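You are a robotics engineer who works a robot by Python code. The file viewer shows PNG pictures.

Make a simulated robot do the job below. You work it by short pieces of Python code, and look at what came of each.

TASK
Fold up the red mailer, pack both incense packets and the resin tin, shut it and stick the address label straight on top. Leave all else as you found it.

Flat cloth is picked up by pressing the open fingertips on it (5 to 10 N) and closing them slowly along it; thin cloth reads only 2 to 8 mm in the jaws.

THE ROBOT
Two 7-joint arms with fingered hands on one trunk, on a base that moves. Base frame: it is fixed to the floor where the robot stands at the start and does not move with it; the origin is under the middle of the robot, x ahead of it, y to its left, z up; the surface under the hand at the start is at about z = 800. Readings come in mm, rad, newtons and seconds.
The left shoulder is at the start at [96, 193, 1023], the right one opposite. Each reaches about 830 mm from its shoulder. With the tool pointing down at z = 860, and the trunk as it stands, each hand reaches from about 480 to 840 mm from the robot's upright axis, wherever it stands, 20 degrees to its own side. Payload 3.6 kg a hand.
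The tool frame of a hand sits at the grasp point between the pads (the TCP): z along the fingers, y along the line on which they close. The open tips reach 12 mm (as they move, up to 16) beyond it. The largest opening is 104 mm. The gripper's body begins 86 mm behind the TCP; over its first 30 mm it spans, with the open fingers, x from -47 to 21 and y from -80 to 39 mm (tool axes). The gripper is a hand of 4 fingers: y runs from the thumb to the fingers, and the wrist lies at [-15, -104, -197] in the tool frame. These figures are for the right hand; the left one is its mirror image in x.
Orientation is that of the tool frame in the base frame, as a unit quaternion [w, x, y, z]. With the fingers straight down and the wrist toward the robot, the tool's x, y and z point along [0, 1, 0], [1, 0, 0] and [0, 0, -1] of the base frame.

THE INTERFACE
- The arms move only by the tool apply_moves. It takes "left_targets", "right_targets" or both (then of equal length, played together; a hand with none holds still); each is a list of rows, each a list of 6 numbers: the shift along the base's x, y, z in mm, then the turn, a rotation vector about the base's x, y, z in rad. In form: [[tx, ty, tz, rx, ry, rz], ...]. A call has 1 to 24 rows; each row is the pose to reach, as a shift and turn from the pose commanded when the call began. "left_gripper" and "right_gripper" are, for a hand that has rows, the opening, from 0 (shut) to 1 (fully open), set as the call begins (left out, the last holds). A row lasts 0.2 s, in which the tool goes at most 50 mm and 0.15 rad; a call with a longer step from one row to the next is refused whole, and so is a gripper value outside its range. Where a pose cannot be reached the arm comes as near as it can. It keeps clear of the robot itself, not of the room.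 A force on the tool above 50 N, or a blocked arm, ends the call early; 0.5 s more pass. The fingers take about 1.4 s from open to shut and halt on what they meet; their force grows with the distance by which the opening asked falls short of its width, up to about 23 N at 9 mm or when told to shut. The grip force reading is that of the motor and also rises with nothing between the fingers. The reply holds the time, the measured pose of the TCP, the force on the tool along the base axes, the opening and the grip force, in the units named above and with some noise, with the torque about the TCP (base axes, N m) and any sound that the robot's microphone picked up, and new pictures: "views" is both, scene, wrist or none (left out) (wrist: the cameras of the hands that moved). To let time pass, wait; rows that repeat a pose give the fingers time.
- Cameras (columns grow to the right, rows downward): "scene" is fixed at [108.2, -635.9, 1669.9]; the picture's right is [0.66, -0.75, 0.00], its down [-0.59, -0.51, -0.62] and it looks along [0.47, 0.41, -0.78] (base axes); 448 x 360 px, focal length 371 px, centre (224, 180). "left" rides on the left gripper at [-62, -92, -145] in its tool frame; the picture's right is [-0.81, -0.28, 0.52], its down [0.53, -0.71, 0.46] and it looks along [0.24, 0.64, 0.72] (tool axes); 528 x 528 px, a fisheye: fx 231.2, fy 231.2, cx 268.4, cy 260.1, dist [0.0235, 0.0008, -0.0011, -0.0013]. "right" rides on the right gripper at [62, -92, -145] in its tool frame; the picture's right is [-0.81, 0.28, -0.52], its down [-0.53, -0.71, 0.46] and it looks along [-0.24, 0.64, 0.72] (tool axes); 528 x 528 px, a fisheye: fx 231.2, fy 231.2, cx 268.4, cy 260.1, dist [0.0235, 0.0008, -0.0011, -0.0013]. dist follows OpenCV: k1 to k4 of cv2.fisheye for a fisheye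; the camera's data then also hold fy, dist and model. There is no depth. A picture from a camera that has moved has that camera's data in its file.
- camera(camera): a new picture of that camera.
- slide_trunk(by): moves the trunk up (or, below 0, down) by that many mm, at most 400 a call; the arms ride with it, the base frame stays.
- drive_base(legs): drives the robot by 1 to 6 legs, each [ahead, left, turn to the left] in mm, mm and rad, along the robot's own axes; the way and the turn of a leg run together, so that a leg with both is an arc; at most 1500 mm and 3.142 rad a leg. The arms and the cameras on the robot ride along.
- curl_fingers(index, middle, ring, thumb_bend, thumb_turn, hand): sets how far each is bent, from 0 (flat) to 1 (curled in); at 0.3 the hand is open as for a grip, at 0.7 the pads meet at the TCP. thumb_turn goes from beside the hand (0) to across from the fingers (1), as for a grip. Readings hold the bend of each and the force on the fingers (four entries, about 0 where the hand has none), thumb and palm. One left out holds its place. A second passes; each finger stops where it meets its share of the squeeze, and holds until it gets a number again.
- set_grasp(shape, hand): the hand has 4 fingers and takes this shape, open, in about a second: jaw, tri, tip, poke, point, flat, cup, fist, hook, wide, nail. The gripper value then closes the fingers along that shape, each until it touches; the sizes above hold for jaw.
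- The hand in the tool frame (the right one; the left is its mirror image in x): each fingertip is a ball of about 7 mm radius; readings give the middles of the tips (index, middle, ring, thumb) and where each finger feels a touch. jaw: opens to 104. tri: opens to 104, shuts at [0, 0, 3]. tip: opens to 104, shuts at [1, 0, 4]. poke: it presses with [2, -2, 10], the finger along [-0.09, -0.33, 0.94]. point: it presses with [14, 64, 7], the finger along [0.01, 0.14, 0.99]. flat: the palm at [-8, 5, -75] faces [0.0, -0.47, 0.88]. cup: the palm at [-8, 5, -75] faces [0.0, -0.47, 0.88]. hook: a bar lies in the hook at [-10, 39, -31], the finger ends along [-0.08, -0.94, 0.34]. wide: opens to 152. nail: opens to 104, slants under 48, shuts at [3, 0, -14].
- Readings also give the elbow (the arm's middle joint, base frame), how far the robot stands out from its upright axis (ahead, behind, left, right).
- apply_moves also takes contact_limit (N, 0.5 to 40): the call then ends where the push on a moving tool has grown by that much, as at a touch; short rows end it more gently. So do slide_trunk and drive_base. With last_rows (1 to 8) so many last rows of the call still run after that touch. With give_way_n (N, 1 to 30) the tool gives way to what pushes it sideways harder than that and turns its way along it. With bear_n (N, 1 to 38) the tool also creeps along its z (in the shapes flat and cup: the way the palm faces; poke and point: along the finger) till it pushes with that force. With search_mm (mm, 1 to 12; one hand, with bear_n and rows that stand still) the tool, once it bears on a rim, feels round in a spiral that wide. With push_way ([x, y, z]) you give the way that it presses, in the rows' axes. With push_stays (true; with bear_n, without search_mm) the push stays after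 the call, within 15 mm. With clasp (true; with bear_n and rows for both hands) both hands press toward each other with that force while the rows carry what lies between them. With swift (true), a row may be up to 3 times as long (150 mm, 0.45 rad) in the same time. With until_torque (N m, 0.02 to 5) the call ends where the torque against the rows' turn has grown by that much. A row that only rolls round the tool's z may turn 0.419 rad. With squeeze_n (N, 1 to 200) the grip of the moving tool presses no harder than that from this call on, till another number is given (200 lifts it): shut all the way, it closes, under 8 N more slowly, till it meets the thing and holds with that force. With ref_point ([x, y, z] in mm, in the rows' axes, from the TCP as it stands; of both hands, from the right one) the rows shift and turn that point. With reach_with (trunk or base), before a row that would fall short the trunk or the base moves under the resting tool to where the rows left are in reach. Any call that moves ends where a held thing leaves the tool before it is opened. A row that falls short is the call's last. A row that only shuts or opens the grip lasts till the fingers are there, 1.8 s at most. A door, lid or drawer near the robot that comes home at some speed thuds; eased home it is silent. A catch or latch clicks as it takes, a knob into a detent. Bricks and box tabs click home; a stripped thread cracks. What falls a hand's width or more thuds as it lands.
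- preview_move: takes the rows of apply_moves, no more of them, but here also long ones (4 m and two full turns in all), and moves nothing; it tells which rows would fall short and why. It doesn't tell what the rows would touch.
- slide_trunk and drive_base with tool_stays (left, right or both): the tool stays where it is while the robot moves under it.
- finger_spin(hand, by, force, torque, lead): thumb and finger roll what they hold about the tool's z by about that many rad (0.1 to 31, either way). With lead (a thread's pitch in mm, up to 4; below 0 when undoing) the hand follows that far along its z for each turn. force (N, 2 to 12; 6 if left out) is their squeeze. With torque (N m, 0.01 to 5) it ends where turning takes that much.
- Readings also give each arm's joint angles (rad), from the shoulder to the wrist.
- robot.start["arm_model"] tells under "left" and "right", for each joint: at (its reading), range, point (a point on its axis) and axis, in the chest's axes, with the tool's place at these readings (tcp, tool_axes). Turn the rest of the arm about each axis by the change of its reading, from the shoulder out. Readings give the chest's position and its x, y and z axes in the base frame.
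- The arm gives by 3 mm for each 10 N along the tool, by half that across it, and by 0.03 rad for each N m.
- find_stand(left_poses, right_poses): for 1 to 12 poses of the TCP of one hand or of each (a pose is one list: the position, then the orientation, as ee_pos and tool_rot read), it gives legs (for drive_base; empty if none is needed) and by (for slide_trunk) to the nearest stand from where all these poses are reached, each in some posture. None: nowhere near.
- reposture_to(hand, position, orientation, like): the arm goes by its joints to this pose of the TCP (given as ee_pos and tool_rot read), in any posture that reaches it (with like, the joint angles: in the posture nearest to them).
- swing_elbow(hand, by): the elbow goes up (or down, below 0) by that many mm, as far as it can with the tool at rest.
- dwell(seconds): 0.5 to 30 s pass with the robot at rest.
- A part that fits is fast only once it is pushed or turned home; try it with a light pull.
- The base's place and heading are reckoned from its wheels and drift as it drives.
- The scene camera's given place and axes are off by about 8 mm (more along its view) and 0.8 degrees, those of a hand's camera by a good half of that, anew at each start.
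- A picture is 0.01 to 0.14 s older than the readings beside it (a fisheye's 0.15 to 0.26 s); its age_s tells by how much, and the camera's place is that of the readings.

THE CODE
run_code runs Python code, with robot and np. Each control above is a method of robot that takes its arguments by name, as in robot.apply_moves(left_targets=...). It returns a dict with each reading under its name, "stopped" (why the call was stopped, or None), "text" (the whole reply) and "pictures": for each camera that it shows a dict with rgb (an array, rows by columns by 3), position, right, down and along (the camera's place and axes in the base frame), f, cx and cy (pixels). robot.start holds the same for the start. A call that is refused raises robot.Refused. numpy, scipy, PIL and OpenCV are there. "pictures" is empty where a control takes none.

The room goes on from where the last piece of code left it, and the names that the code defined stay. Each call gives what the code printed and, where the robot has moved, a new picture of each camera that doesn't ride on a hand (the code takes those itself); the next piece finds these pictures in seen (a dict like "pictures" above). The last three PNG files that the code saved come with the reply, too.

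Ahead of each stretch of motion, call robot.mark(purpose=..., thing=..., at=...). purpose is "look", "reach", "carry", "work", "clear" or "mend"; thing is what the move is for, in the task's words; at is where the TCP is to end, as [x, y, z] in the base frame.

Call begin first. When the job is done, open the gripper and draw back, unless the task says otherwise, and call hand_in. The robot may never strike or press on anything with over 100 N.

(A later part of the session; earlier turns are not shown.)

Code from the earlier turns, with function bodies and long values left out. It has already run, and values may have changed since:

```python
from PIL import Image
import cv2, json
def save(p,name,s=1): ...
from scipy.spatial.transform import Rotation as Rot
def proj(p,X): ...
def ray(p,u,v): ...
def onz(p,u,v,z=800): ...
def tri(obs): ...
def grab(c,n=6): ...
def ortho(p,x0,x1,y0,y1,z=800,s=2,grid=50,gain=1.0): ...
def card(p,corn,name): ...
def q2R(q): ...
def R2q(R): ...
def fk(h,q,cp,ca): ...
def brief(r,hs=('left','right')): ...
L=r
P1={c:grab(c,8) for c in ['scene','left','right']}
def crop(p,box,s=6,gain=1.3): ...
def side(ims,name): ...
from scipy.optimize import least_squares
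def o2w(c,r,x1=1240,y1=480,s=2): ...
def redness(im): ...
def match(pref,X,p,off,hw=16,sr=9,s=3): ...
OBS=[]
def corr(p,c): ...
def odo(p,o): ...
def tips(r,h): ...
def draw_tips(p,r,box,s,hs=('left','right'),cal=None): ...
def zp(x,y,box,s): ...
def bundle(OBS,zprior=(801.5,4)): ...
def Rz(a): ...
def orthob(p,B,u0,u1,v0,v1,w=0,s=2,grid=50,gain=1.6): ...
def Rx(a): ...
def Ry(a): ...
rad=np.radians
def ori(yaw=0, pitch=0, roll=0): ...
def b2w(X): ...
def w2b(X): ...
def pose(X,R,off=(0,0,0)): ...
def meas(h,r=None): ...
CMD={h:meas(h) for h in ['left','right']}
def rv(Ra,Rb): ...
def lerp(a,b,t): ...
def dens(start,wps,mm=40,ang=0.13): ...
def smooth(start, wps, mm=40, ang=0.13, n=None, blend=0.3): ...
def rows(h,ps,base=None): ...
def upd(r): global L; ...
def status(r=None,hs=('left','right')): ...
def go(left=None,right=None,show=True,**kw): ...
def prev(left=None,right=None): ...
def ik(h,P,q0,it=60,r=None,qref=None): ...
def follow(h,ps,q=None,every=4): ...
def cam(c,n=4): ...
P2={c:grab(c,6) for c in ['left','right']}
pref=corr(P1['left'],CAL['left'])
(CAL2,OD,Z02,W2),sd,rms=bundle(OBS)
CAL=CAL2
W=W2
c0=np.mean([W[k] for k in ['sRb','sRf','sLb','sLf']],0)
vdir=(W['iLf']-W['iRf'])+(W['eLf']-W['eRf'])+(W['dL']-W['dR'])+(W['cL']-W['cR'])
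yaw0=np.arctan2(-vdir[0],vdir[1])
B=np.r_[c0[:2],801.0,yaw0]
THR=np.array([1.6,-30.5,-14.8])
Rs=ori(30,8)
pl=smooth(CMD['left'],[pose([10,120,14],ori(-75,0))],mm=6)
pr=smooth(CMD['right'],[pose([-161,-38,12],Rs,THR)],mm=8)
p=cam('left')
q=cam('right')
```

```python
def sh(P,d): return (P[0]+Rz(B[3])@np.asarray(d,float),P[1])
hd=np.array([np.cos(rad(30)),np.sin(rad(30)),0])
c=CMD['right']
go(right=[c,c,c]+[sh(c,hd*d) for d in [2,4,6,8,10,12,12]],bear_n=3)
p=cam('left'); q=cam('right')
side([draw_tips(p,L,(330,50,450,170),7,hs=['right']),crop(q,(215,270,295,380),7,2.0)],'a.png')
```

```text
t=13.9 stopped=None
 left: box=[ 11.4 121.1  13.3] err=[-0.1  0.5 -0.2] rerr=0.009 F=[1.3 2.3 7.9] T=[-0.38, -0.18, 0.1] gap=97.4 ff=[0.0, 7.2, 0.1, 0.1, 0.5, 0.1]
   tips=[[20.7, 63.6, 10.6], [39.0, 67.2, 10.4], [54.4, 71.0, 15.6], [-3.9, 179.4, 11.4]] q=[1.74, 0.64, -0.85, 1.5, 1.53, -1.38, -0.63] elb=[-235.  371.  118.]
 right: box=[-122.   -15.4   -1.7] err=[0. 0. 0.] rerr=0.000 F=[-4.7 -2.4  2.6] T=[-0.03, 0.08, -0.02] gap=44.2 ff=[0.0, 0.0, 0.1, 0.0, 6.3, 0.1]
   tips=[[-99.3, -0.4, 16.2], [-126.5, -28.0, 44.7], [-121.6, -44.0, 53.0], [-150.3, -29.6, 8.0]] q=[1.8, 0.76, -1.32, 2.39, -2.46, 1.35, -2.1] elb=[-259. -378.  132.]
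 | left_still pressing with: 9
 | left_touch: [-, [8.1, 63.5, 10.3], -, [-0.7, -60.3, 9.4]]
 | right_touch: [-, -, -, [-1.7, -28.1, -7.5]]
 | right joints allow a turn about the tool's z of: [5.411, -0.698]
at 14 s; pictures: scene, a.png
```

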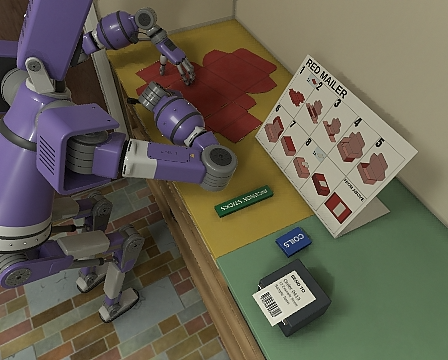

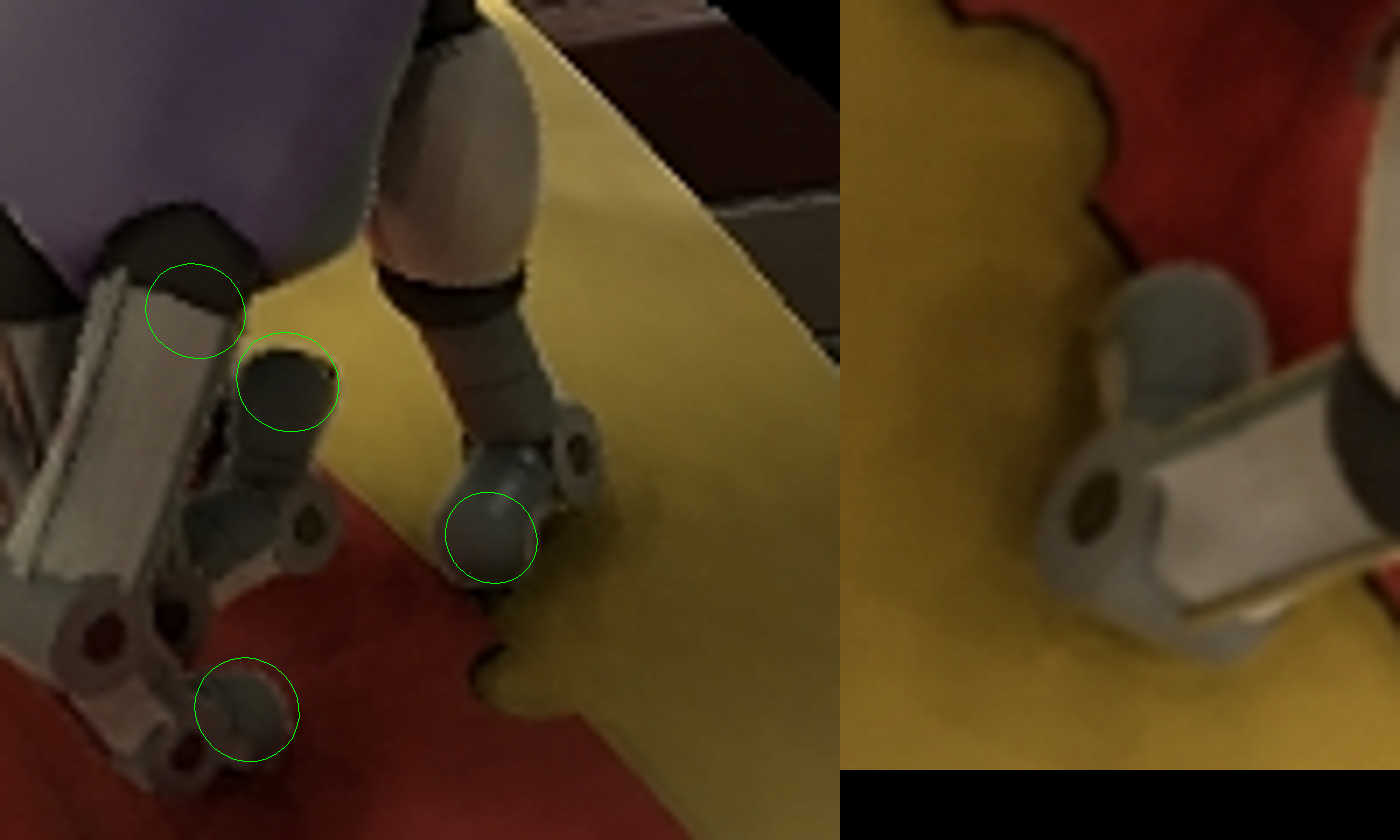

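```python
c=CMD['right']
# commanded pose is deeper than the measured one; rows are relative to it
go(right=[sh(c,[0.35*d,0.1*d,d]) for d in [0.7,1.4,2.1,2.8,3.5,4.2,4.2]])
p=cam('left'); q=cam('right')
side([draw_tips(p,L,(330,50,450,170),7,hs=['right']),crop(q,(215,270,295,380),7,2.0)],'a.png')
```

```text
t=15.9 stopped=None
 left: box=[ 13.2 120.5  12.7] err=[ 1.7 -0.1 -0.8] rerr=0.011 F=[4.  1.1 9.4] T=[-0.41, -0.19, 0.17] gap=95.6 ff=[0.0, 8.0, 0.0, 0.0, 1.4, 0.0]
   tips=[[22.7, 63.0, 10.0], [39.4, 65.3, 10.3], [56.4, 70.6, 15.0], [-2.5, 174.6, 9.0]] q=[1.74, 0.64, -0.85, 1.5, 1.52, -1.38, -0.62] elb=[-235.  371.  118.]
 right: box=[-119.9  -17.1   -0.1] err=[ 0.6 -2.1 -2.6] rerr=0.000 F=[-5.4 -1.7 -0.7] T=[-0.02, 0.02, -0.04] gap=43.9 ff=[0.1, 0.0, 0.0, 0.1, 5.1, 0.0]
   tips=[[-97.2, -2.1, 17.8], [-124.4, -29.7, 46.3], [-119.5, -45.7, 54.6], [-148.6, -31.8, 10.7]] q=[1.81, 0.76, -1.31, 2.38, -2.46, 1.35, -2.11] elb=[-257. -378.  133.]
 | left_still pressing with: 9
 | left_touch: [-, [8.5, 62.8, 10.6], -, [-1.6, -59.4, 8.8]]
 | right_touch: [-, -, -, [-2.0, -25.5, -7.0]]
 | right joints allow a turn about the tool's z of: [5.411, -0.698]
at 21 s; pictures: scene, a.png
```

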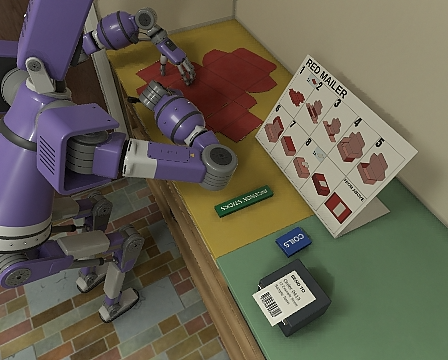

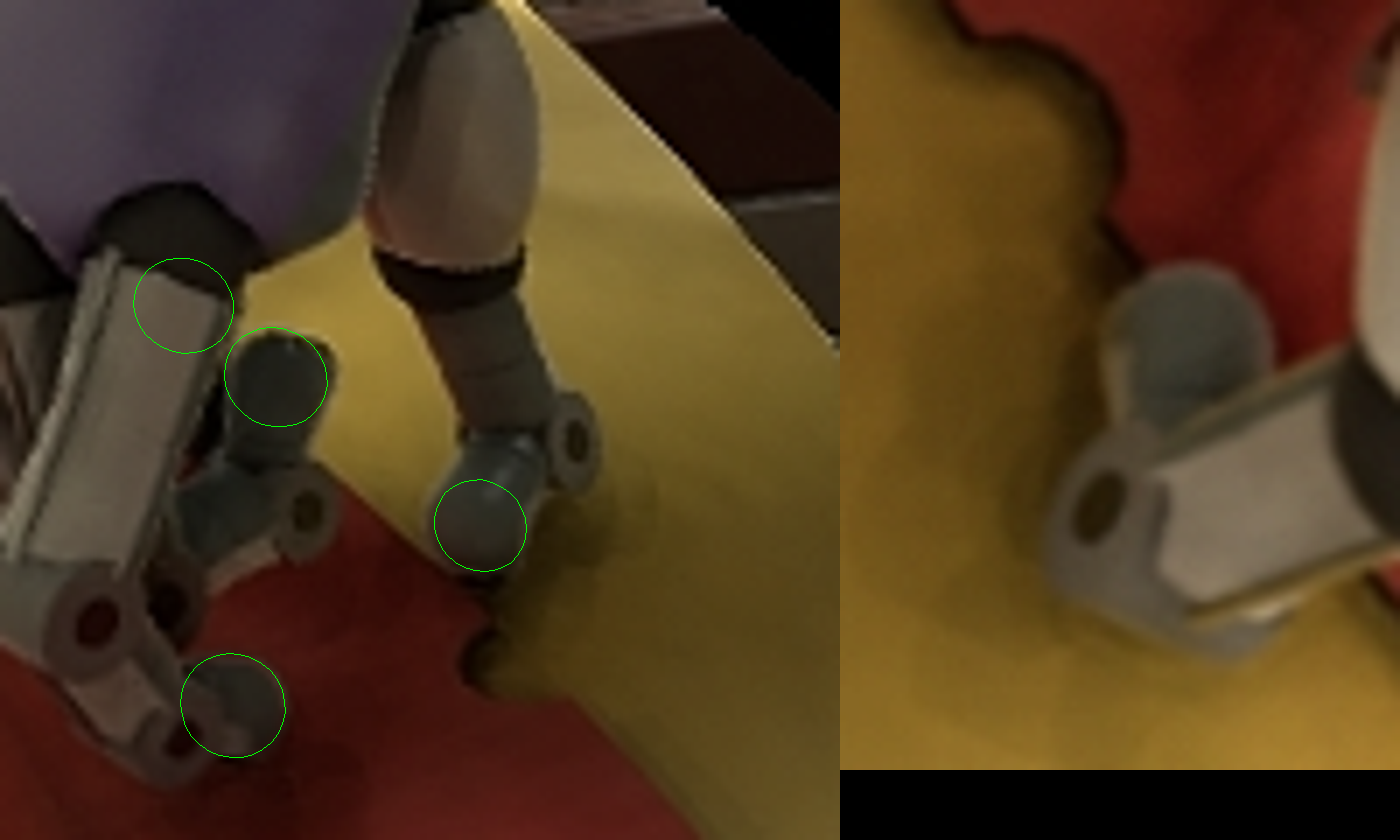

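```python
c=meas('right'); CMD['right']=c
th0=rad(2.5)
def arcd(th,r=71,r0=71): return np.array([r0*np.cos(th0)-r*np.cos(th),0,r*np.sin(th)-r0*np.sin(th0)])
ths=np.linspace(2.5,50,13)[1:]
go(right=[sh(c,arcd(rad(t),71-0.01*t)) for t in ths])
p=cam('left',2); q=cam('right',2)
side([crop(p,(264,0,528,300),3,1.6),crop(q,(120,150,400,450),3,1.6)],'a.png')
```

```text
t=25.7 stopped=None
 left: box=[ 14.1 119.4  11.9] err=[ 2.6 -1.3 -1.6] rerr=0.010 F=[ 2.4 -1.   9.3] T=[-0.33, -0.14, 0.12] gap=93.0 ff=[0.1, 7.8, 0.0, 0.1, 1.9, 0.0]
   tips=[[23.5, 61.9, 9.2], [40.1, 64.9, 9.8], [57.2, 69.3, 14.2], [-0.6, 173.6, 9.9]] q=[1.74, 0.64, -0.86, 1.5, 1.52, -1.38, -0.62] elb=[-241.  371.  123.]
 right: box=[-92.8 -16.2  52.9] err=[1.5 0.9 2.1] rerr=0.003 F=[-0.1 -0.3  0.6] T=[0.01, 0.01, -0.01] gap=43.5 ff=[0.0, 0.0, 0.0, 0.1, 0.0, 0.0]
   tips=[[-70.2, -1.2, 70.8], [-97.4, -28.7, 99.3], [-92.6, -44.8, 107.6], [-121.5, -30.8, 63.7]] q=[1.93, 0.74, -1.22, 2.3, -2.27, 1.37, -2.18] elb=[-242. -371.  165.]
 | left_still pressing with: 9
 | left_touch: [-, [8.7, 61.4, 11.3], -, [-2.4, -62.5, 8.2]]
 | right joints allow a turn about the tool's z of: [5.411, -0.524]
at 27 s; pictures: scene, a.png
```

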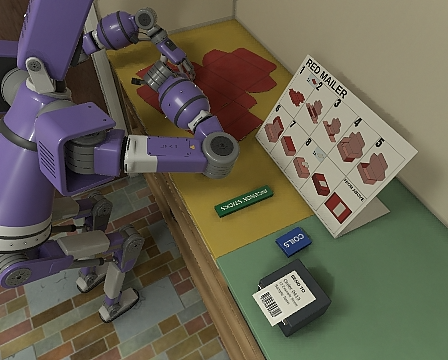

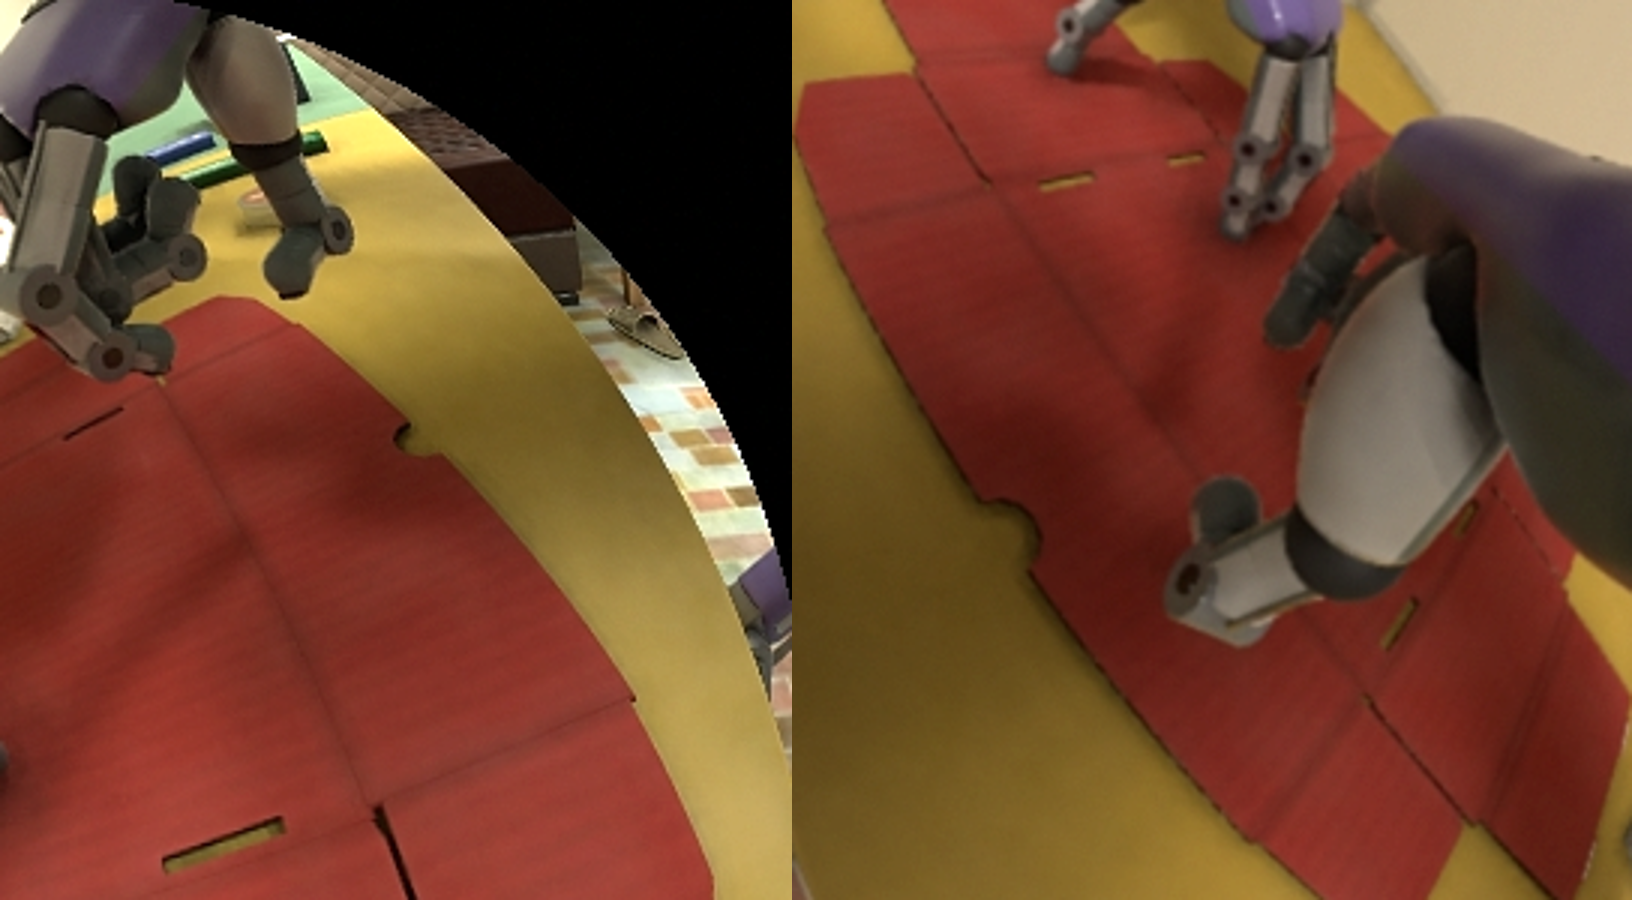

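```python
def mir(poly): return [(u,-v) for u,v in poly][::-1]
notch=[(-145.5,-11),(-139,-7),(-136.5,0),(-139,7),(-145.5,11)]
PAN={'base':(None,None,[(-74.5,-116.5),(-74.5,116.5),(74.5,116.5),(74.5,-116.5)]),
 'F':('base',((-74.5,0),(0,1)),[(-74.5,-113),(-145.5,-113)]+notch+[(-145.5,113),(-74.5,113)]),
 'K':('base',((74.5,0),(0,-1)),[(74.5,-113),(74.5,113),(146.5,113),(146.5,-113)]),
 'lid':('K',((146.5,0),(0,-1)),[(146.5,-106),(146.5,106),(293.5,106),(293.5,-106)]),
 'tuck':('lid',((293.5,0),(0,-1)),[(293.5,-101),(293.5,101),(342,101),(353,96),(359,84),(359,-84),(353,-96),(342,-101)])}
for s,n in [(1,'L'),(-1,'R')]:
    f=(lambda p:p) if s>0 else mir
    ear=[(78,113),(78,177),(81,183),(127.5,183),(140.5,160),(143.5,113)]
    PAN['eK'+n]=('K',((0,113*s),(s,0)),f(ear))
    PAN['eF'+n]=('F',((0,113*s),(s,0)),f([(-u,v) for u,v in ear]))
    PAN['S'+n]=('base',((0,116.5*s),(s,0)),f([(-75.5,116.5),(-75.5,188),(75.5,188),(75.5,116.5)]))
    PAN['P'+n]=('S'+n,((0,188*s),(s,0)),f([(-71.5,188),(-71.5,194.5),(71.5,194.5),(71.5,188)]))
    PAN['I'+n]=('P'+n,((0,194.5*s),(s,0)),f([(-71.5,194.5),(-68.2,263.5),(-53,263.5),(-51,267.5),(-28,267.5),(-26,263.5),(26,263.5),(28,267.5),(51,267.5),(53,263.5),(68.2,263.5),(71.5,194.5)]))
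    PAN['d'+n]=('lid',((0,106*s),(s,0)),f([(148,106),(153,123),(170,142),(190,156),(213,167),(263,167),(286,106)]))
ANG={k:0. for k in PAN if k!='base'}
def xf(ang):
    T={'base':(np.eye(3),np.zeros(3))}
    def g(k):
        if k in T: return T[k]
        par,(pt,ax),_=PAN[k]; R0,t0=g(par); p=np.array([pt[0],pt[1],1.2]); R=Rot.from_rotvec(np.array([ax[0],ax[1],0.])*rad(ang[k])).as_matrix()
        T[k]=(R0@R,R0@(p-R@p)+t0); return T[k]
    for k in PAN: g(k)
    return T
def polys(ang=None,Bx=None,w=1.5):
    ang=ang or ANG; Bx=B if Bx is None else Bx; T=xf(ang); R=Rz(Bx[3]); out={}
    if len(Bx)>4: R=R@Rx(Bx[4])@Ry(Bx[5])
    for k in PAN:
        P=np.array([[u,v,w] for u,v in PAN[k][2]]); out[k]=(P@T[k][0].T+T[k][1])@R.T+Bx[:3]
    for i,(a,s) in enumerate([(1,1),(1,-1),(-1,1),(-1,-1)]):
        out['slot%d'%i]=np.array([[a*24,s*107.3,w],[a*55,s*107.3,w],[a*55,s*112.5,w],[a*24,s*112.5,w]])@R.T+Bx[:3]
    return out
def overlay(p,box=None,s=2,ang=None,Bx=None,gain=1.6,tp=True,only=None):
    box=box or (0,0,p['rgb'].shape[1],p['rgb'].shape[0])
    im=np.array(crop(p,box,s,gain))
    for k,P in polys(ang,Bx).items():
        if only and k not in only: continue
        Q=np.concatenate([np.linspace(a,b,8) for a,b in zip(P,np.roll(P,-1,0))])
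        uv=(proj(p,Q)+0.5-box[:2])*s
        cv2.polylines(im,[(uv*8).astype(np.int32)],True,(0,255,255),1,cv2.LINE_AA,3)
    if tp:
        for h in ['left','right']:
            for X in tips(L,h):
                uv=(proj(p,X)+0.5-box[:2])*s; cv2.circle(im,tuple(uv.astype(int).tolist()),3,(0,255,0),-1)
    return Image.fromarray(im)
def redmask(p):
    im=cv2.GaussianBlur(p['rgb'].astype(np.float32),(0,0),0.6); r,g,b=im[...,0],im[...,1],im[...,2]
    return (g/(r+3)).astype(np.float32),im
def fitbox(pics,free=(),ang=None,Bx=None,edges=None,reach=(8,5,3,2),fitB=True,verbose=True):
    # fit the red/non-red outline; samples count only where one side is red and the other is not
    ang=dict(ang or ANG); Bx=np.array(B if Bx is None else Bx,float)
    def unpack(x):
        b=Bx.copy(); a=dict(ang)
        if fitB: b[[0,1,3]]+=x[:3]*[1,1,0.01]
        for i,k in enumerate(free): a[k]=ang[k]+x[3+i]
        return a,b
    def samples(x):
        a,b=unpack(x); S_=[];D=[]
        for k,P in polys(a,b).items():
            if k.startswith('slot') or (edges and k not in edges): continue
            fl=np.array(PAN[k][2])
            for i in range(len(P)):
                j=(i+1)%len(P); n=int(np.linalg.norm(fl[i]-fl[j])/5)
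                for t in (np.arange(n)+0.5)/max(n,1): S_.append(P[i]+(P[j]-P[i])*t); D.append((P[j]-P[i])/np.linalg.norm(P[j]-P[i]))
        return np.array(S_),np.array(D)
    x=np.zeros(3+len(free)); M=[redmask(p) for p in pics]
    for rr in reach:
        X,D=samples(x); T=[]
        for p,(m,im) in zip(pics,M):
            uv=proj(p,X); d=proj(p,X+D)-uv; d/=np.linalg.norm(d,axis=1)[:,None]+1e-9; n=np.c_[-d[:,1],d[:,0]]
            ts=np.arange(-rr-2,rr+2.01,0.25); G=(uv[:,None]+n[:,None]*ts[None,:,None]).astype(np.float32)
            v=cv2.remap(m,G[...,0],G[...,1],cv2.INTER_LINEAR); c=cv2.remap(im,G[...,0],G[...,1],cv2.INTER_LINEAR)
            idx=[];tg=[]
            for i in range(len(X)):
                for sg in (1,-1):
                    vv=v[i,::sg]; cc=c[i,::sg]
                    if vv[:6].max()<0.45 and cc[:6,0].min()>18 and 0.62<vv[-6:].min() and vv[-6:].max()<0.9 and (cc[-6:,2]/(cc[-6:,0]+1)).max()<0.5 and cc[-6:,0].min()>18:
                        g=cc[:,1]; th=(vv[:6].mean()+vv[-6:].mean())/2+0.04
                        j=np.nonzero(vv<th)[0][-1]
                        idx.append(i); tg.append(uv[i]+n[i]*(ts[::sg][j]+0.125*sg))
            T.append((np.array(idx,int),np.array(tg).reshape(-1,2),n[idx]))
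        def res(x):
            X,_=samples(x)
            return np.concatenate([((proj(p,X[i])-t)*n).sum(1) for p,(i,t,n) in zip(pics,T)]+[x*0.01])
        s=least_squares(res,x,loss='cauchy',f_scale=0.7); x=s.x
    a,b=unpack(x)
    if verbose: print('n',[len(t[0]) for t in T],'med',np.median(np.abs(s.fun)).round(2),'B',b.round(4),{k:round(a[k],1) for k in free})
    return a,b
PL,PR,PS=cam('left'),cam('right'),cam('scene')
a,b=fitbox([PL,PR],free=['F'],reach=(10,8,5,3,2))
overlay(PL,ang=a,Bx=b).save('left.png'); overlay(PR,ang=a,Bx=b).save('right.png')
```

```text
n [209, 210] med 0.39 B [849.7556 158.762  800.      -0.0323] {'F': np.float64(0.2)}
at 27 s; pictures: left.png, right.png
```

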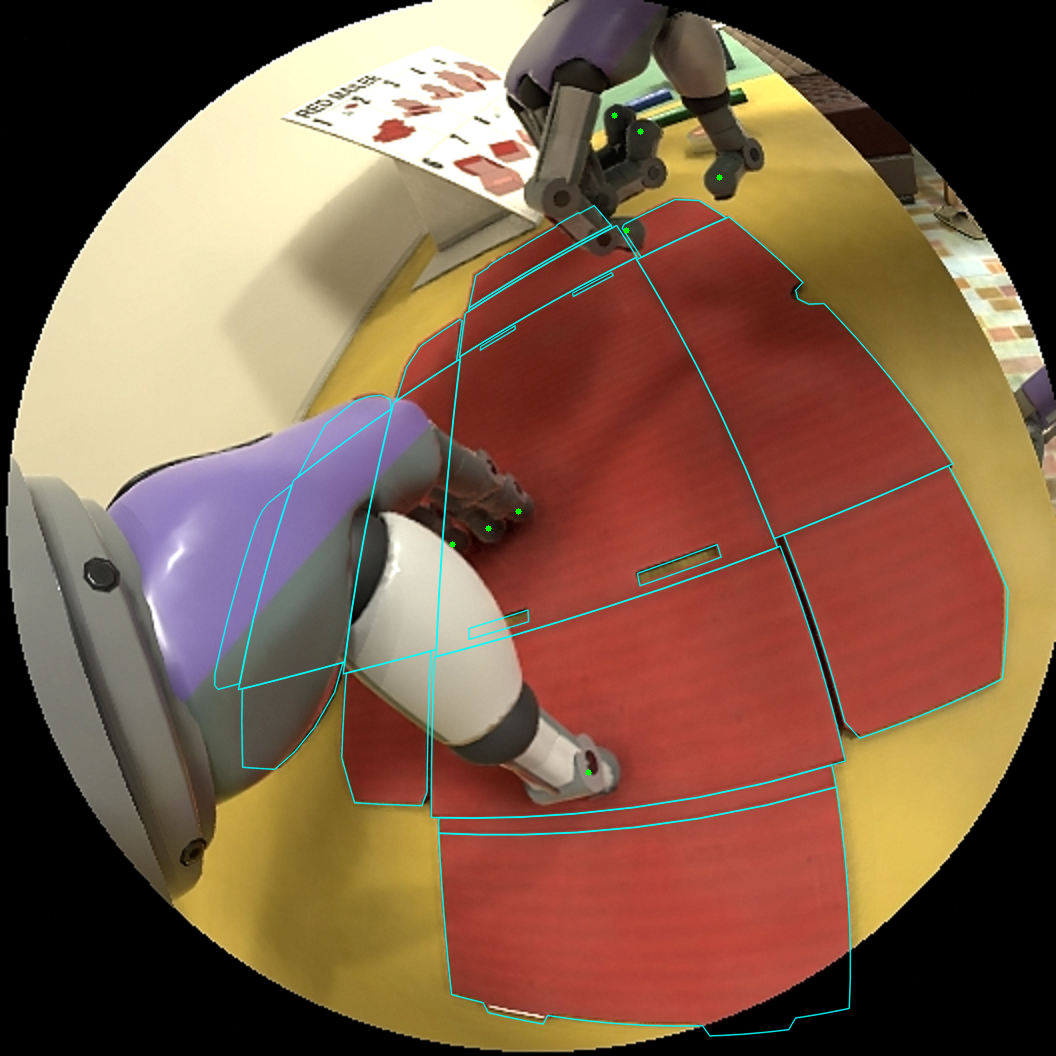

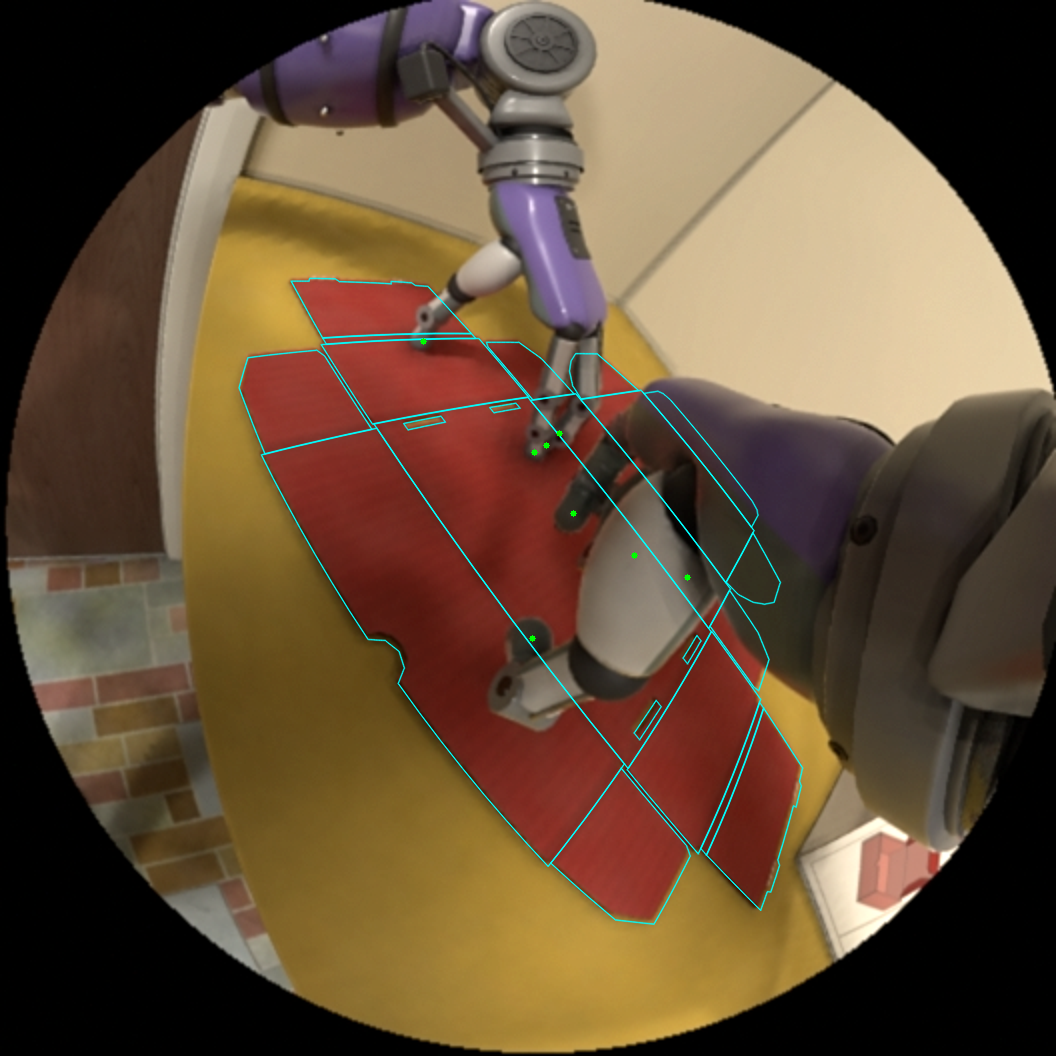

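```python
B=b
def sync(*hs):
    for h in hs or ('left','right'): CMD[h]=meas(h)
robot.mark(purpose='mend',thing='front wall of the red mailer',at=b2w([-128,-15,-5]).tolist())
sync()
go(left=[CMD['left']]*2,bear_n=15,push_stays=True,show=False)
upd(robot.curl_fingers(index=0.92,hand='right')); print(L['right_fingertips'],L['right_bend'])
sync('right'); THR=np.array(L['right_fingertips'][3])
Rs=ori(25,-2)
pr=smooth(CMD['right'],[pose([-156,-32,35],Rs,THR),pose([-157,-32,9.5],Rs,THR)],mm=15)
go(right=pr)
p=cam('left',2); q=cam('right',2)
side([draw_tips(p,L,(330,50,450,170),7,hs=['right']),crop(q,(215,270,295,380),7,2.0)],'a.png')
```

```text
[[7.2, 2.3, -25.9], [-8.8, -3.9, -47.3], [-25.1, -6.7, -56.0], [1.8, -30.4, -15.0]] [0.81, 0.93, 0.95, 0.4, 1.0]
t=31.1 stopped=None
 left: box=[ 12.9 121.4  11.9] err=[-0.2  0.3  0.1] rerr=0.006 F=[ 0.4  1.  14.9] T=[-0.42, -0.15, 0.01] gap=94.0 ff=[0.0, 11.3, 0.0, 0.0, 4.1, 0.1]
   tips=[[20.8, 63.7, 9.3], [37.7, 66.8, 10.0], [54.7, 70.2, 14.4], [-0.7, 176.8, 9.5]] q=[1.73, 0.64, -0.85, 1.49, 1.53, -1.38, -0.64] elb=[-233.  376.  116.]
 right: box=[-128.6  -19.9   -7.6] err=[ 0.6  1.1 -1. ] rerr=0.012 F=[-1.2  0.1  2.1] T=[-0.01, 0.03, 0.0] gap=16.9 ff=[0.2, 0.0, 0.1, 0.0, 2.2, 0.1]
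   tips=[[-141.7, -23.0, 36.0], [-127.0, -29.4, 39.7], [-122.4, -45.4, 48.3], [-156.5, -31.0, 8.3]] q=[1.85, 0.72, -1.3, 2.31, -2.29, 1.45, -2.09] elb=[-258. -361.  138.]
 | left_still pressing with: 15
 | left_touch: [-, [7.9, 62.7, 11.1], -, [-3.6, -62.1, 8.0]]
 | right_touch: [-, -, -, [-1.6, -25.3, -6.7]]
 | right joints allow a turn about the tool's z of: [5.411, -0.698]
at 34 s; pictures: scene, a.png
```

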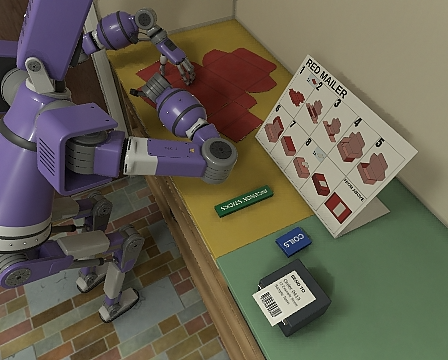

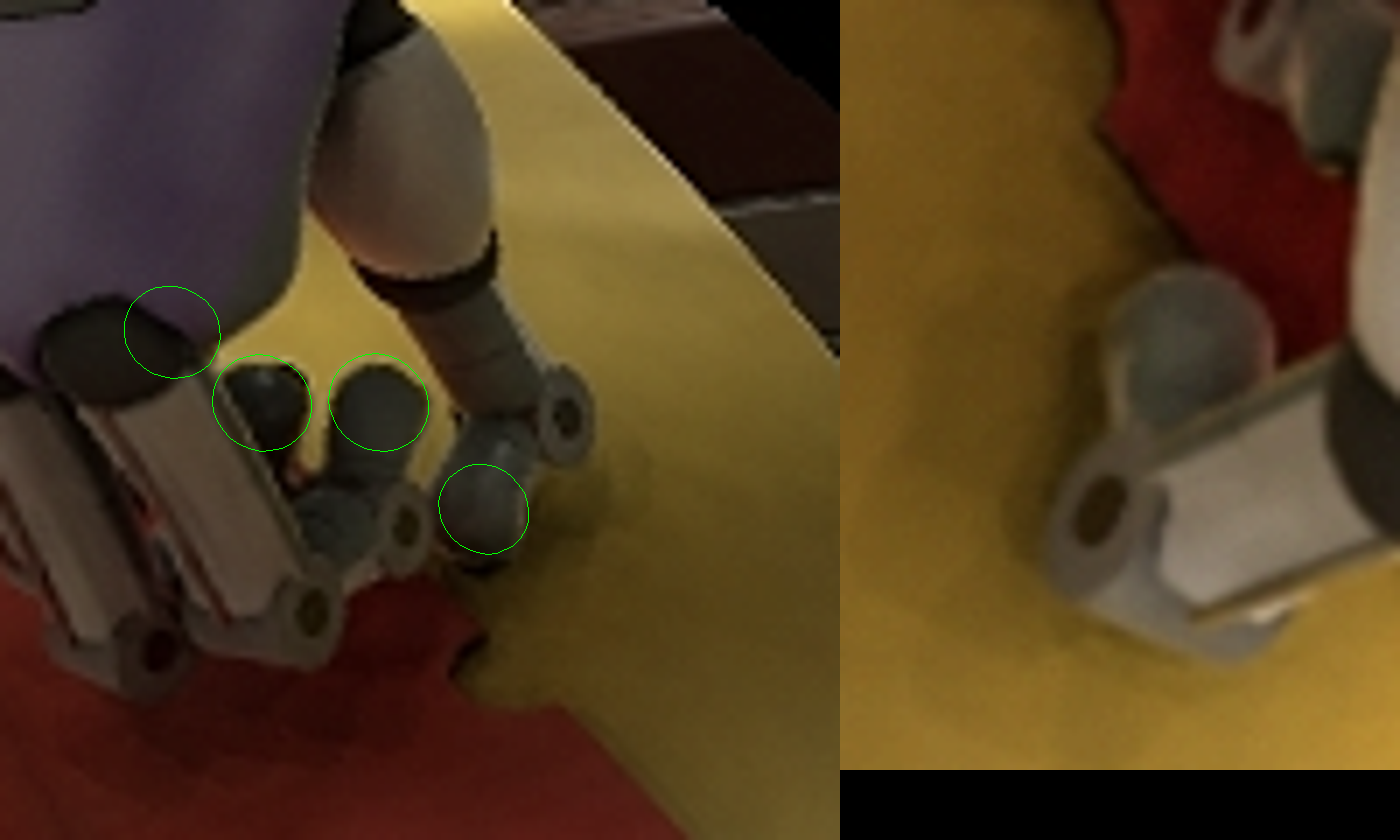

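```python
sync('right'); c=CMD['right']
robot.mark(purpose='work',thing='front wall of the red mailer',at=sh(c,[10,0,0])[0].tolist())
go(right=[c]+[sh(c,[d,0.2*d,0]) for d in [2,4,6,7.5,9,9]],bear_n=4)
p=cam('left',1); q=cam('right',1)
side([draw_tips(p,L,(330,50,450,170),7,hs=['right']),crop(q,(215,270,295,380),7,2.0)],'a.png')
```

```text
t=35.9 stopped=None
 left: box=[ 12.8 121.3  11.9] err=[-0.3  0.2  0.1] rerr=0.003 F=[ 0.6  0.4 15.2] T=[-0.29, -0.12, 0.08] gap=94.0 ff=[0.0, 10.0, 0.0, 0.0, 5.2, 0.1]
   tips=[[20.9, 63.6, 9.5], [37.7, 66.7, 10.3], [54.7, 70.2, 14.7], [-1.0, 176.7, 9.2]] q=[1.73, 0.64, -0.85, 1.49, 1.53, -1.38, -0.64] elb=[-233.  376.  116.]
 right: box=[-121.7  -18.7   -7.5] err=[0. 0. 0.] rerr=0.000 F=[-5.7 -1.9  5.7] T=[-0.05, 0.07, -0.05] gap=17.9 ff=[0.1, 0.0, 0.1, 0.0, 8.4, 0.0]
   tips=[[-134.7, -21.6, 36.2], [-120.0, -28.0, 39.8], [-115.3, -43.8, 48.5], [-150.3, -30.0, 8.0]] q=[1.86, 0.7, -1.3, 2.28, -2.28, 1.44, -2.11] elb=[-257. -357.  142.]
 | left_still pressing with: 15
 | left_touch: [-, [7.7, 62.2, 10.9], -, [-3.9, -62.5, 7.9]]
 | right_touch: [-, -, -, [-0.9, -27.0, -7.4]]
 | right joints allow a turn about the tool's z of: [5.411, -0.698]
at 37 s; pictures: scene, a.png
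```

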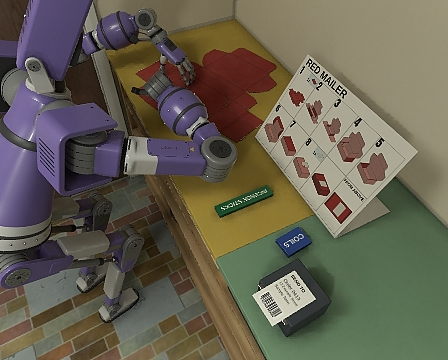

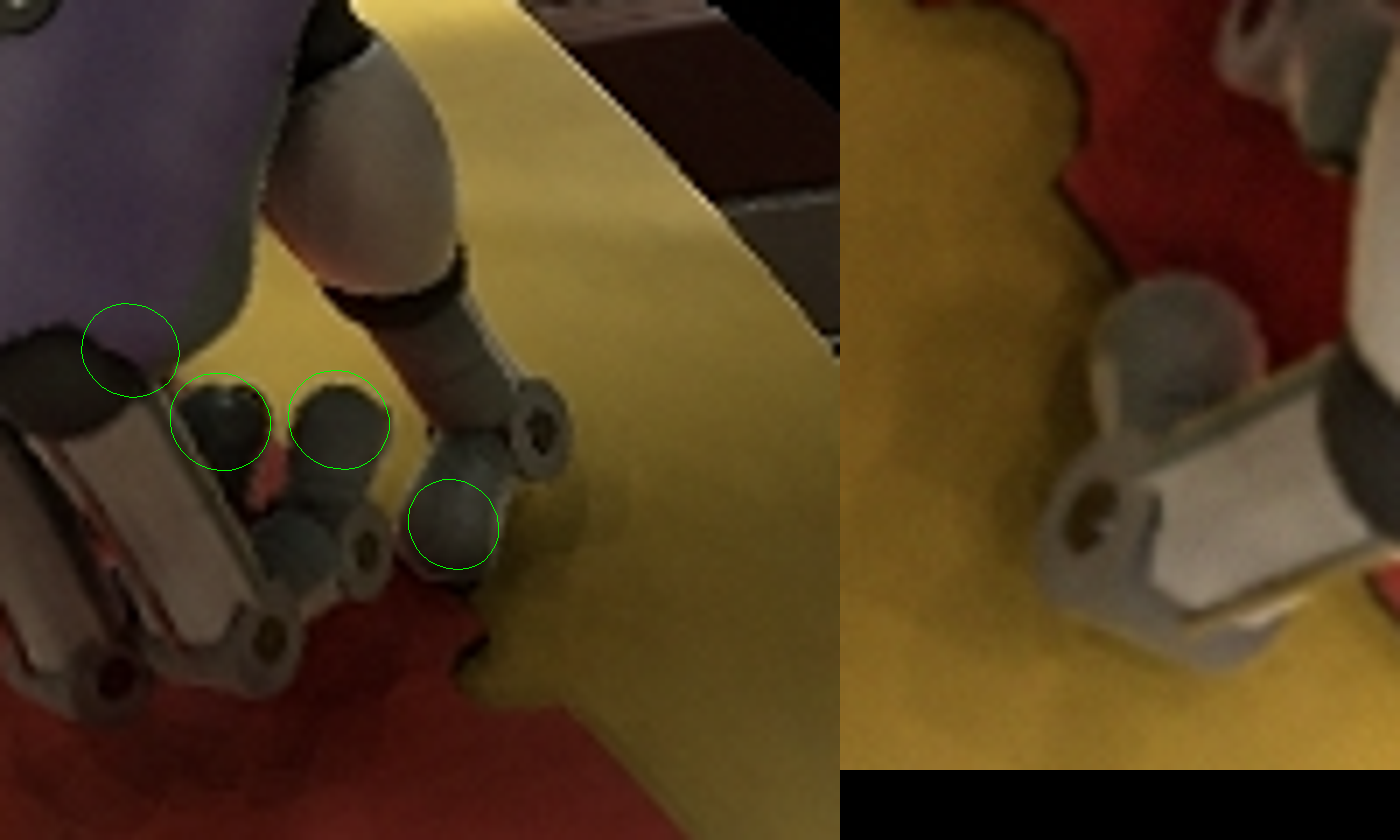

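```python
c=CMD['right']
go(right=[sh(c,[d,0.2*d,0]) for d in [1.2,2.4,3.6,4.8]],bear_n=3)
p=cam('left',1); q=cam('right',1)
side([draw_tips(p,L,(330,50,450,170),7,hs=['right']),crop(q,(215,270,295,380),7,2.0)],'a.png')
```

```text
t=40.5 stopped=None
 left: box=[ 13.  121.3  12. ] err=[-0.1  0.2  0.2] rerr=0.003 F=[ 2.2  1.9 14.7] T=[-0.43, -0.23, 0.06] gap=94.0 ff=[0.0, 11.3, 0.1, 0.0, 3.3, 0.0]
   tips=[[21.1, 63.6, 9.6], [37.9, 66.7, 10.4], [54.9, 70.2, 14.8], [-0.8, 176.7, 9.3]] q=[1.73, 0.64, -0.85, 1.49, 1.53, -1.38, -0.64] elb=[-233.  376.  116.]
 right: box=[-117.9  -17.5   -5.8] err=[0. 0. 0.] rerr=0.000 F=[-9.2 -3.7  5.1] T=[-0.05, 0.03, -0.02] gap=18.8 ff=[0.0, 0.0, 0.0, 0.0, 17.5, 0.1]
   tips=[[-130.8, -20.3, 37.9], [-116.1, -26.7, 41.5], [-111.4, -42.6, 50.2], [-147.0, -29.0, 9.8]] q=[1.86, 0.7, -1.3, 2.26, -2.27, 1.44, -2.12] elb=[-253. -353.  145.]
 | left_still pressing with: 15
 | left_touch: [-, [7.6, 61.6, 12.3], -, [-3.2, -62.8, 8.1]]
 | right_touch: [-, -, -, [-0.1, -28.3, -6.8]]
 | right joints allow a turn about the tool's z of: [5.411, -0.698]
at 42 s; pictures: scene, a.png
```

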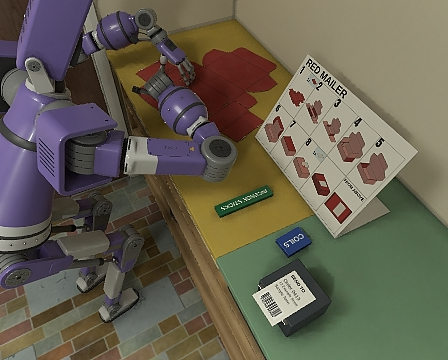

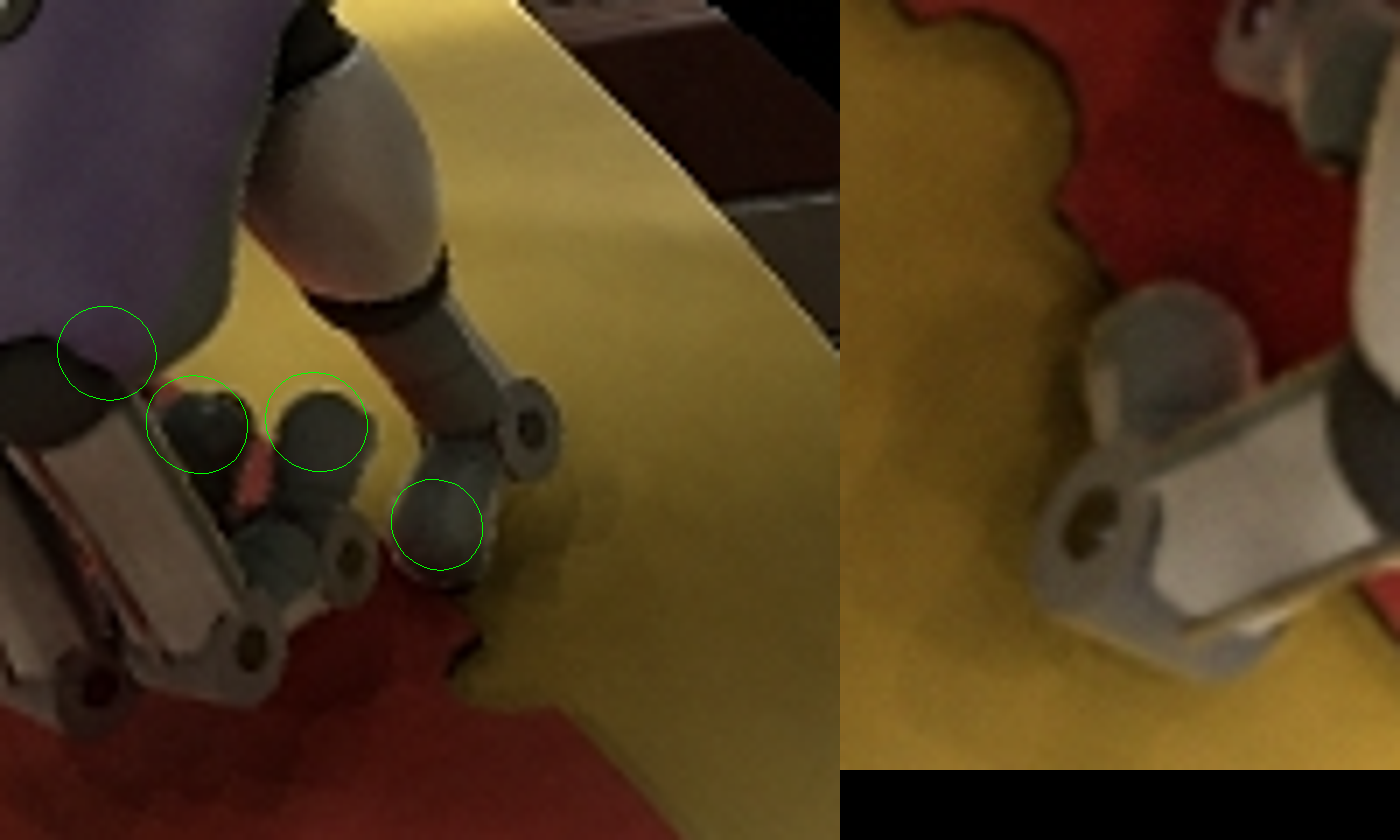

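```python
c=CMD['right']
go(right=[sh(c,[0.0,0,d]) for d in [1.5,3,4.5,6]])
```

```text
t=45.1 stopped=None
 left: box=[ 13.5 121.4  12. ] err=[0.4 0.3 0.2] rerr=0.004 F=[ 2.7  1.  14.8] T=[-0.32, -0.16, 0.18] gap=93.8 ff=[0.0, 10.2, 0.0, 0.0, 5.0, 0.1]
   tips=[[21.7, 63.7, 9.6], [38.5, 66.9, 10.3], [55.5, 70.4, 14.7], [-1.4, 176.5, 9.7]] q=[1.73, 0.64, -0.85, 1.49, 1.52, -1.38, -0.63] elb=[-233.  376.  116.]
 right: box=[-118.4  -18.5   -4.3] err=[-0.6 -1.  -4.5] rerr=0.005 F=[-6.8 -2.9 -1. ] T=[0.02, -0.1, 0.01] gap=19.4 ff=[0.0, 0.1, 0.0, 0.0, 12.5, 0.0]
   tips=[[-131.5, -21.6, 39.3], [-116.7, -27.9, 43.0], [-112.0, -43.8, 51.6], [-147.6, -30.2, 11.2]] q=[1.87, 0.7, -1.3, 2.26, -2.26, 1.44, -2.12] elb=[-254. -356.  141.]
 | left_still pressing with: 15
 | left_touch: [-, [8.0, 62.4, 11.3], -, [-3.5, -62.7, 6.9]]
 | right_touch: [-, -, -, [-0.7, -28.7, -7.5]]
 | right joints allow a turn about the tool's z of: [5.411, -0.698]
at 45 s; pictures: scene
```

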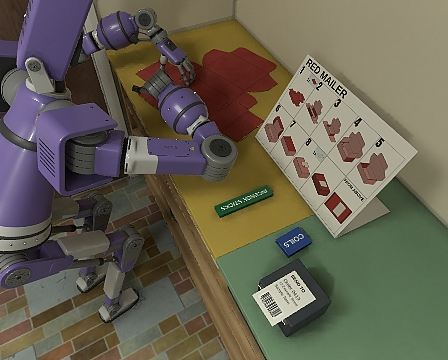

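```python
sync('right'); c=CMD['right']
th=1.8; r0=71.; rr=71.
def arcp(t,r): return np.array([-r*np.cos(rad(t)),0,r*np.sin(rad(t))])
a0=arcp(th,r0)
def Fb(h): return np.array(L[h+'_contact_force'])@Rz(B[3])
for t1 in [10,22,36,50]:
    ts=np.linspace(th,t1,5)[1:]
    Fr=Fb('right')@arcp(th,1); r1=rr-np.clip((7.5-Fr)/3.5,-0.5,1.2)-0.2
    go(right=[sh(c,arcp(t,rr+(r1-rr)*(i+1)/4)-a0) for i,t in enumerate(ts)],show=False)
    th,rr=t1,r1; F=Fb('right'); Fr=F@arcp(th,1); Ft=F@arcp(th+90,1)
    print(th,round(rr,1),'Fr',Fr.round(1),'Ft',Ft.round(1),F.round(1),L['right_finger forces'][4],L.get('right_touch'),w2b(tips(L,'right')[3]).round(1))
    if Fr<1.5: break
status()
p=cam('left',1); q=cam('right',1)
side([crop(p,(264,0,528,300),3,1.6),crop(q,(120,150,400,450),3,1.6)],'a.png')
```

```text
10 70.6 Fr 5.2 Ft -3.6 [-5.7 -2.  -2.6] 9.8 [None, None, None, [1.2, -27.5, -6.8]] [-146.4  -31.2   23.5]
22 69.7 Fr 3.2 Ft -5.5 [-5.  -3.8 -3.9] 8.1 [None, None, None, [-1.1, -28.5, -6.6]] [-140.3  -30.5   33.6]
36 68.3 Fr 4.0 Ft -5.1 [-6.2 -2.5 -1.8] 8.3 [None, None, None, [-1.1, -28.5, -5.1]] [-132.9  -31.3   47.3]
50 67.1 Fr 4.3 Ft -4.5 [-6.1 -1.8  0.4] 8.6 [None, None, None, [-0.9, -27.6, -5.7]] [-119.5  -30.4   60.1]
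t=53.4 stopped=None
 left: box=[ 11.7 121.6  13.4] err=[-1.4  0.5  1.6] rerr=0.009 F=[ 3.3  1.7 16.1] T=[-0.39, -0.19, 0.26] gap=93.5 ff=[0.0, 10.7, 0.0, 0.1, 4.1, 0.1]
   tips=[[20.1, 63.9, 10.9], [36.5, 66.8, 10.9], [53.9, 70.7, 16.0], [-2.8, 176.7, 10.7]] q=[1.73, 0.64, -0.85, 1.5, 1.52, -1.38, -0.62] elb=[-233.  381.  116.]
 right: box=[-90.9 -18.   44.7] err=[-0.3  0.5 -0.2] rerr=0.004 F=[-6.1 -1.8  0.4] T=[0.0, -0.03, -0.04] gap=19.0 ff=[0.0, 0.0, 0.1, 0.0, 8.6, 0.0]
   tips=[[-104.0, -21.0, 88.3], [-89.3, -27.4, 92.0], [-84.7, -43.3, 100.6], [-119.5, -30.4, 60.1]] q=[1.97, 0.66, -1.22, 2.16, -2.12, 1.48, -2.2] elb=[-242. -348.  170.]
 | left_still pressing with: 15
 | left_touch: [-, [8.2, 61.8, 12.5], -, [-4.2, -61.9, 7.6]]
 | right_touch: [-, -, -, [-0.9, -27.6, -5.7]]
 | right joints allow a turn about the tool's z of: [5.585, -0.524]
at 55 s; pictures: scene, a.png
```

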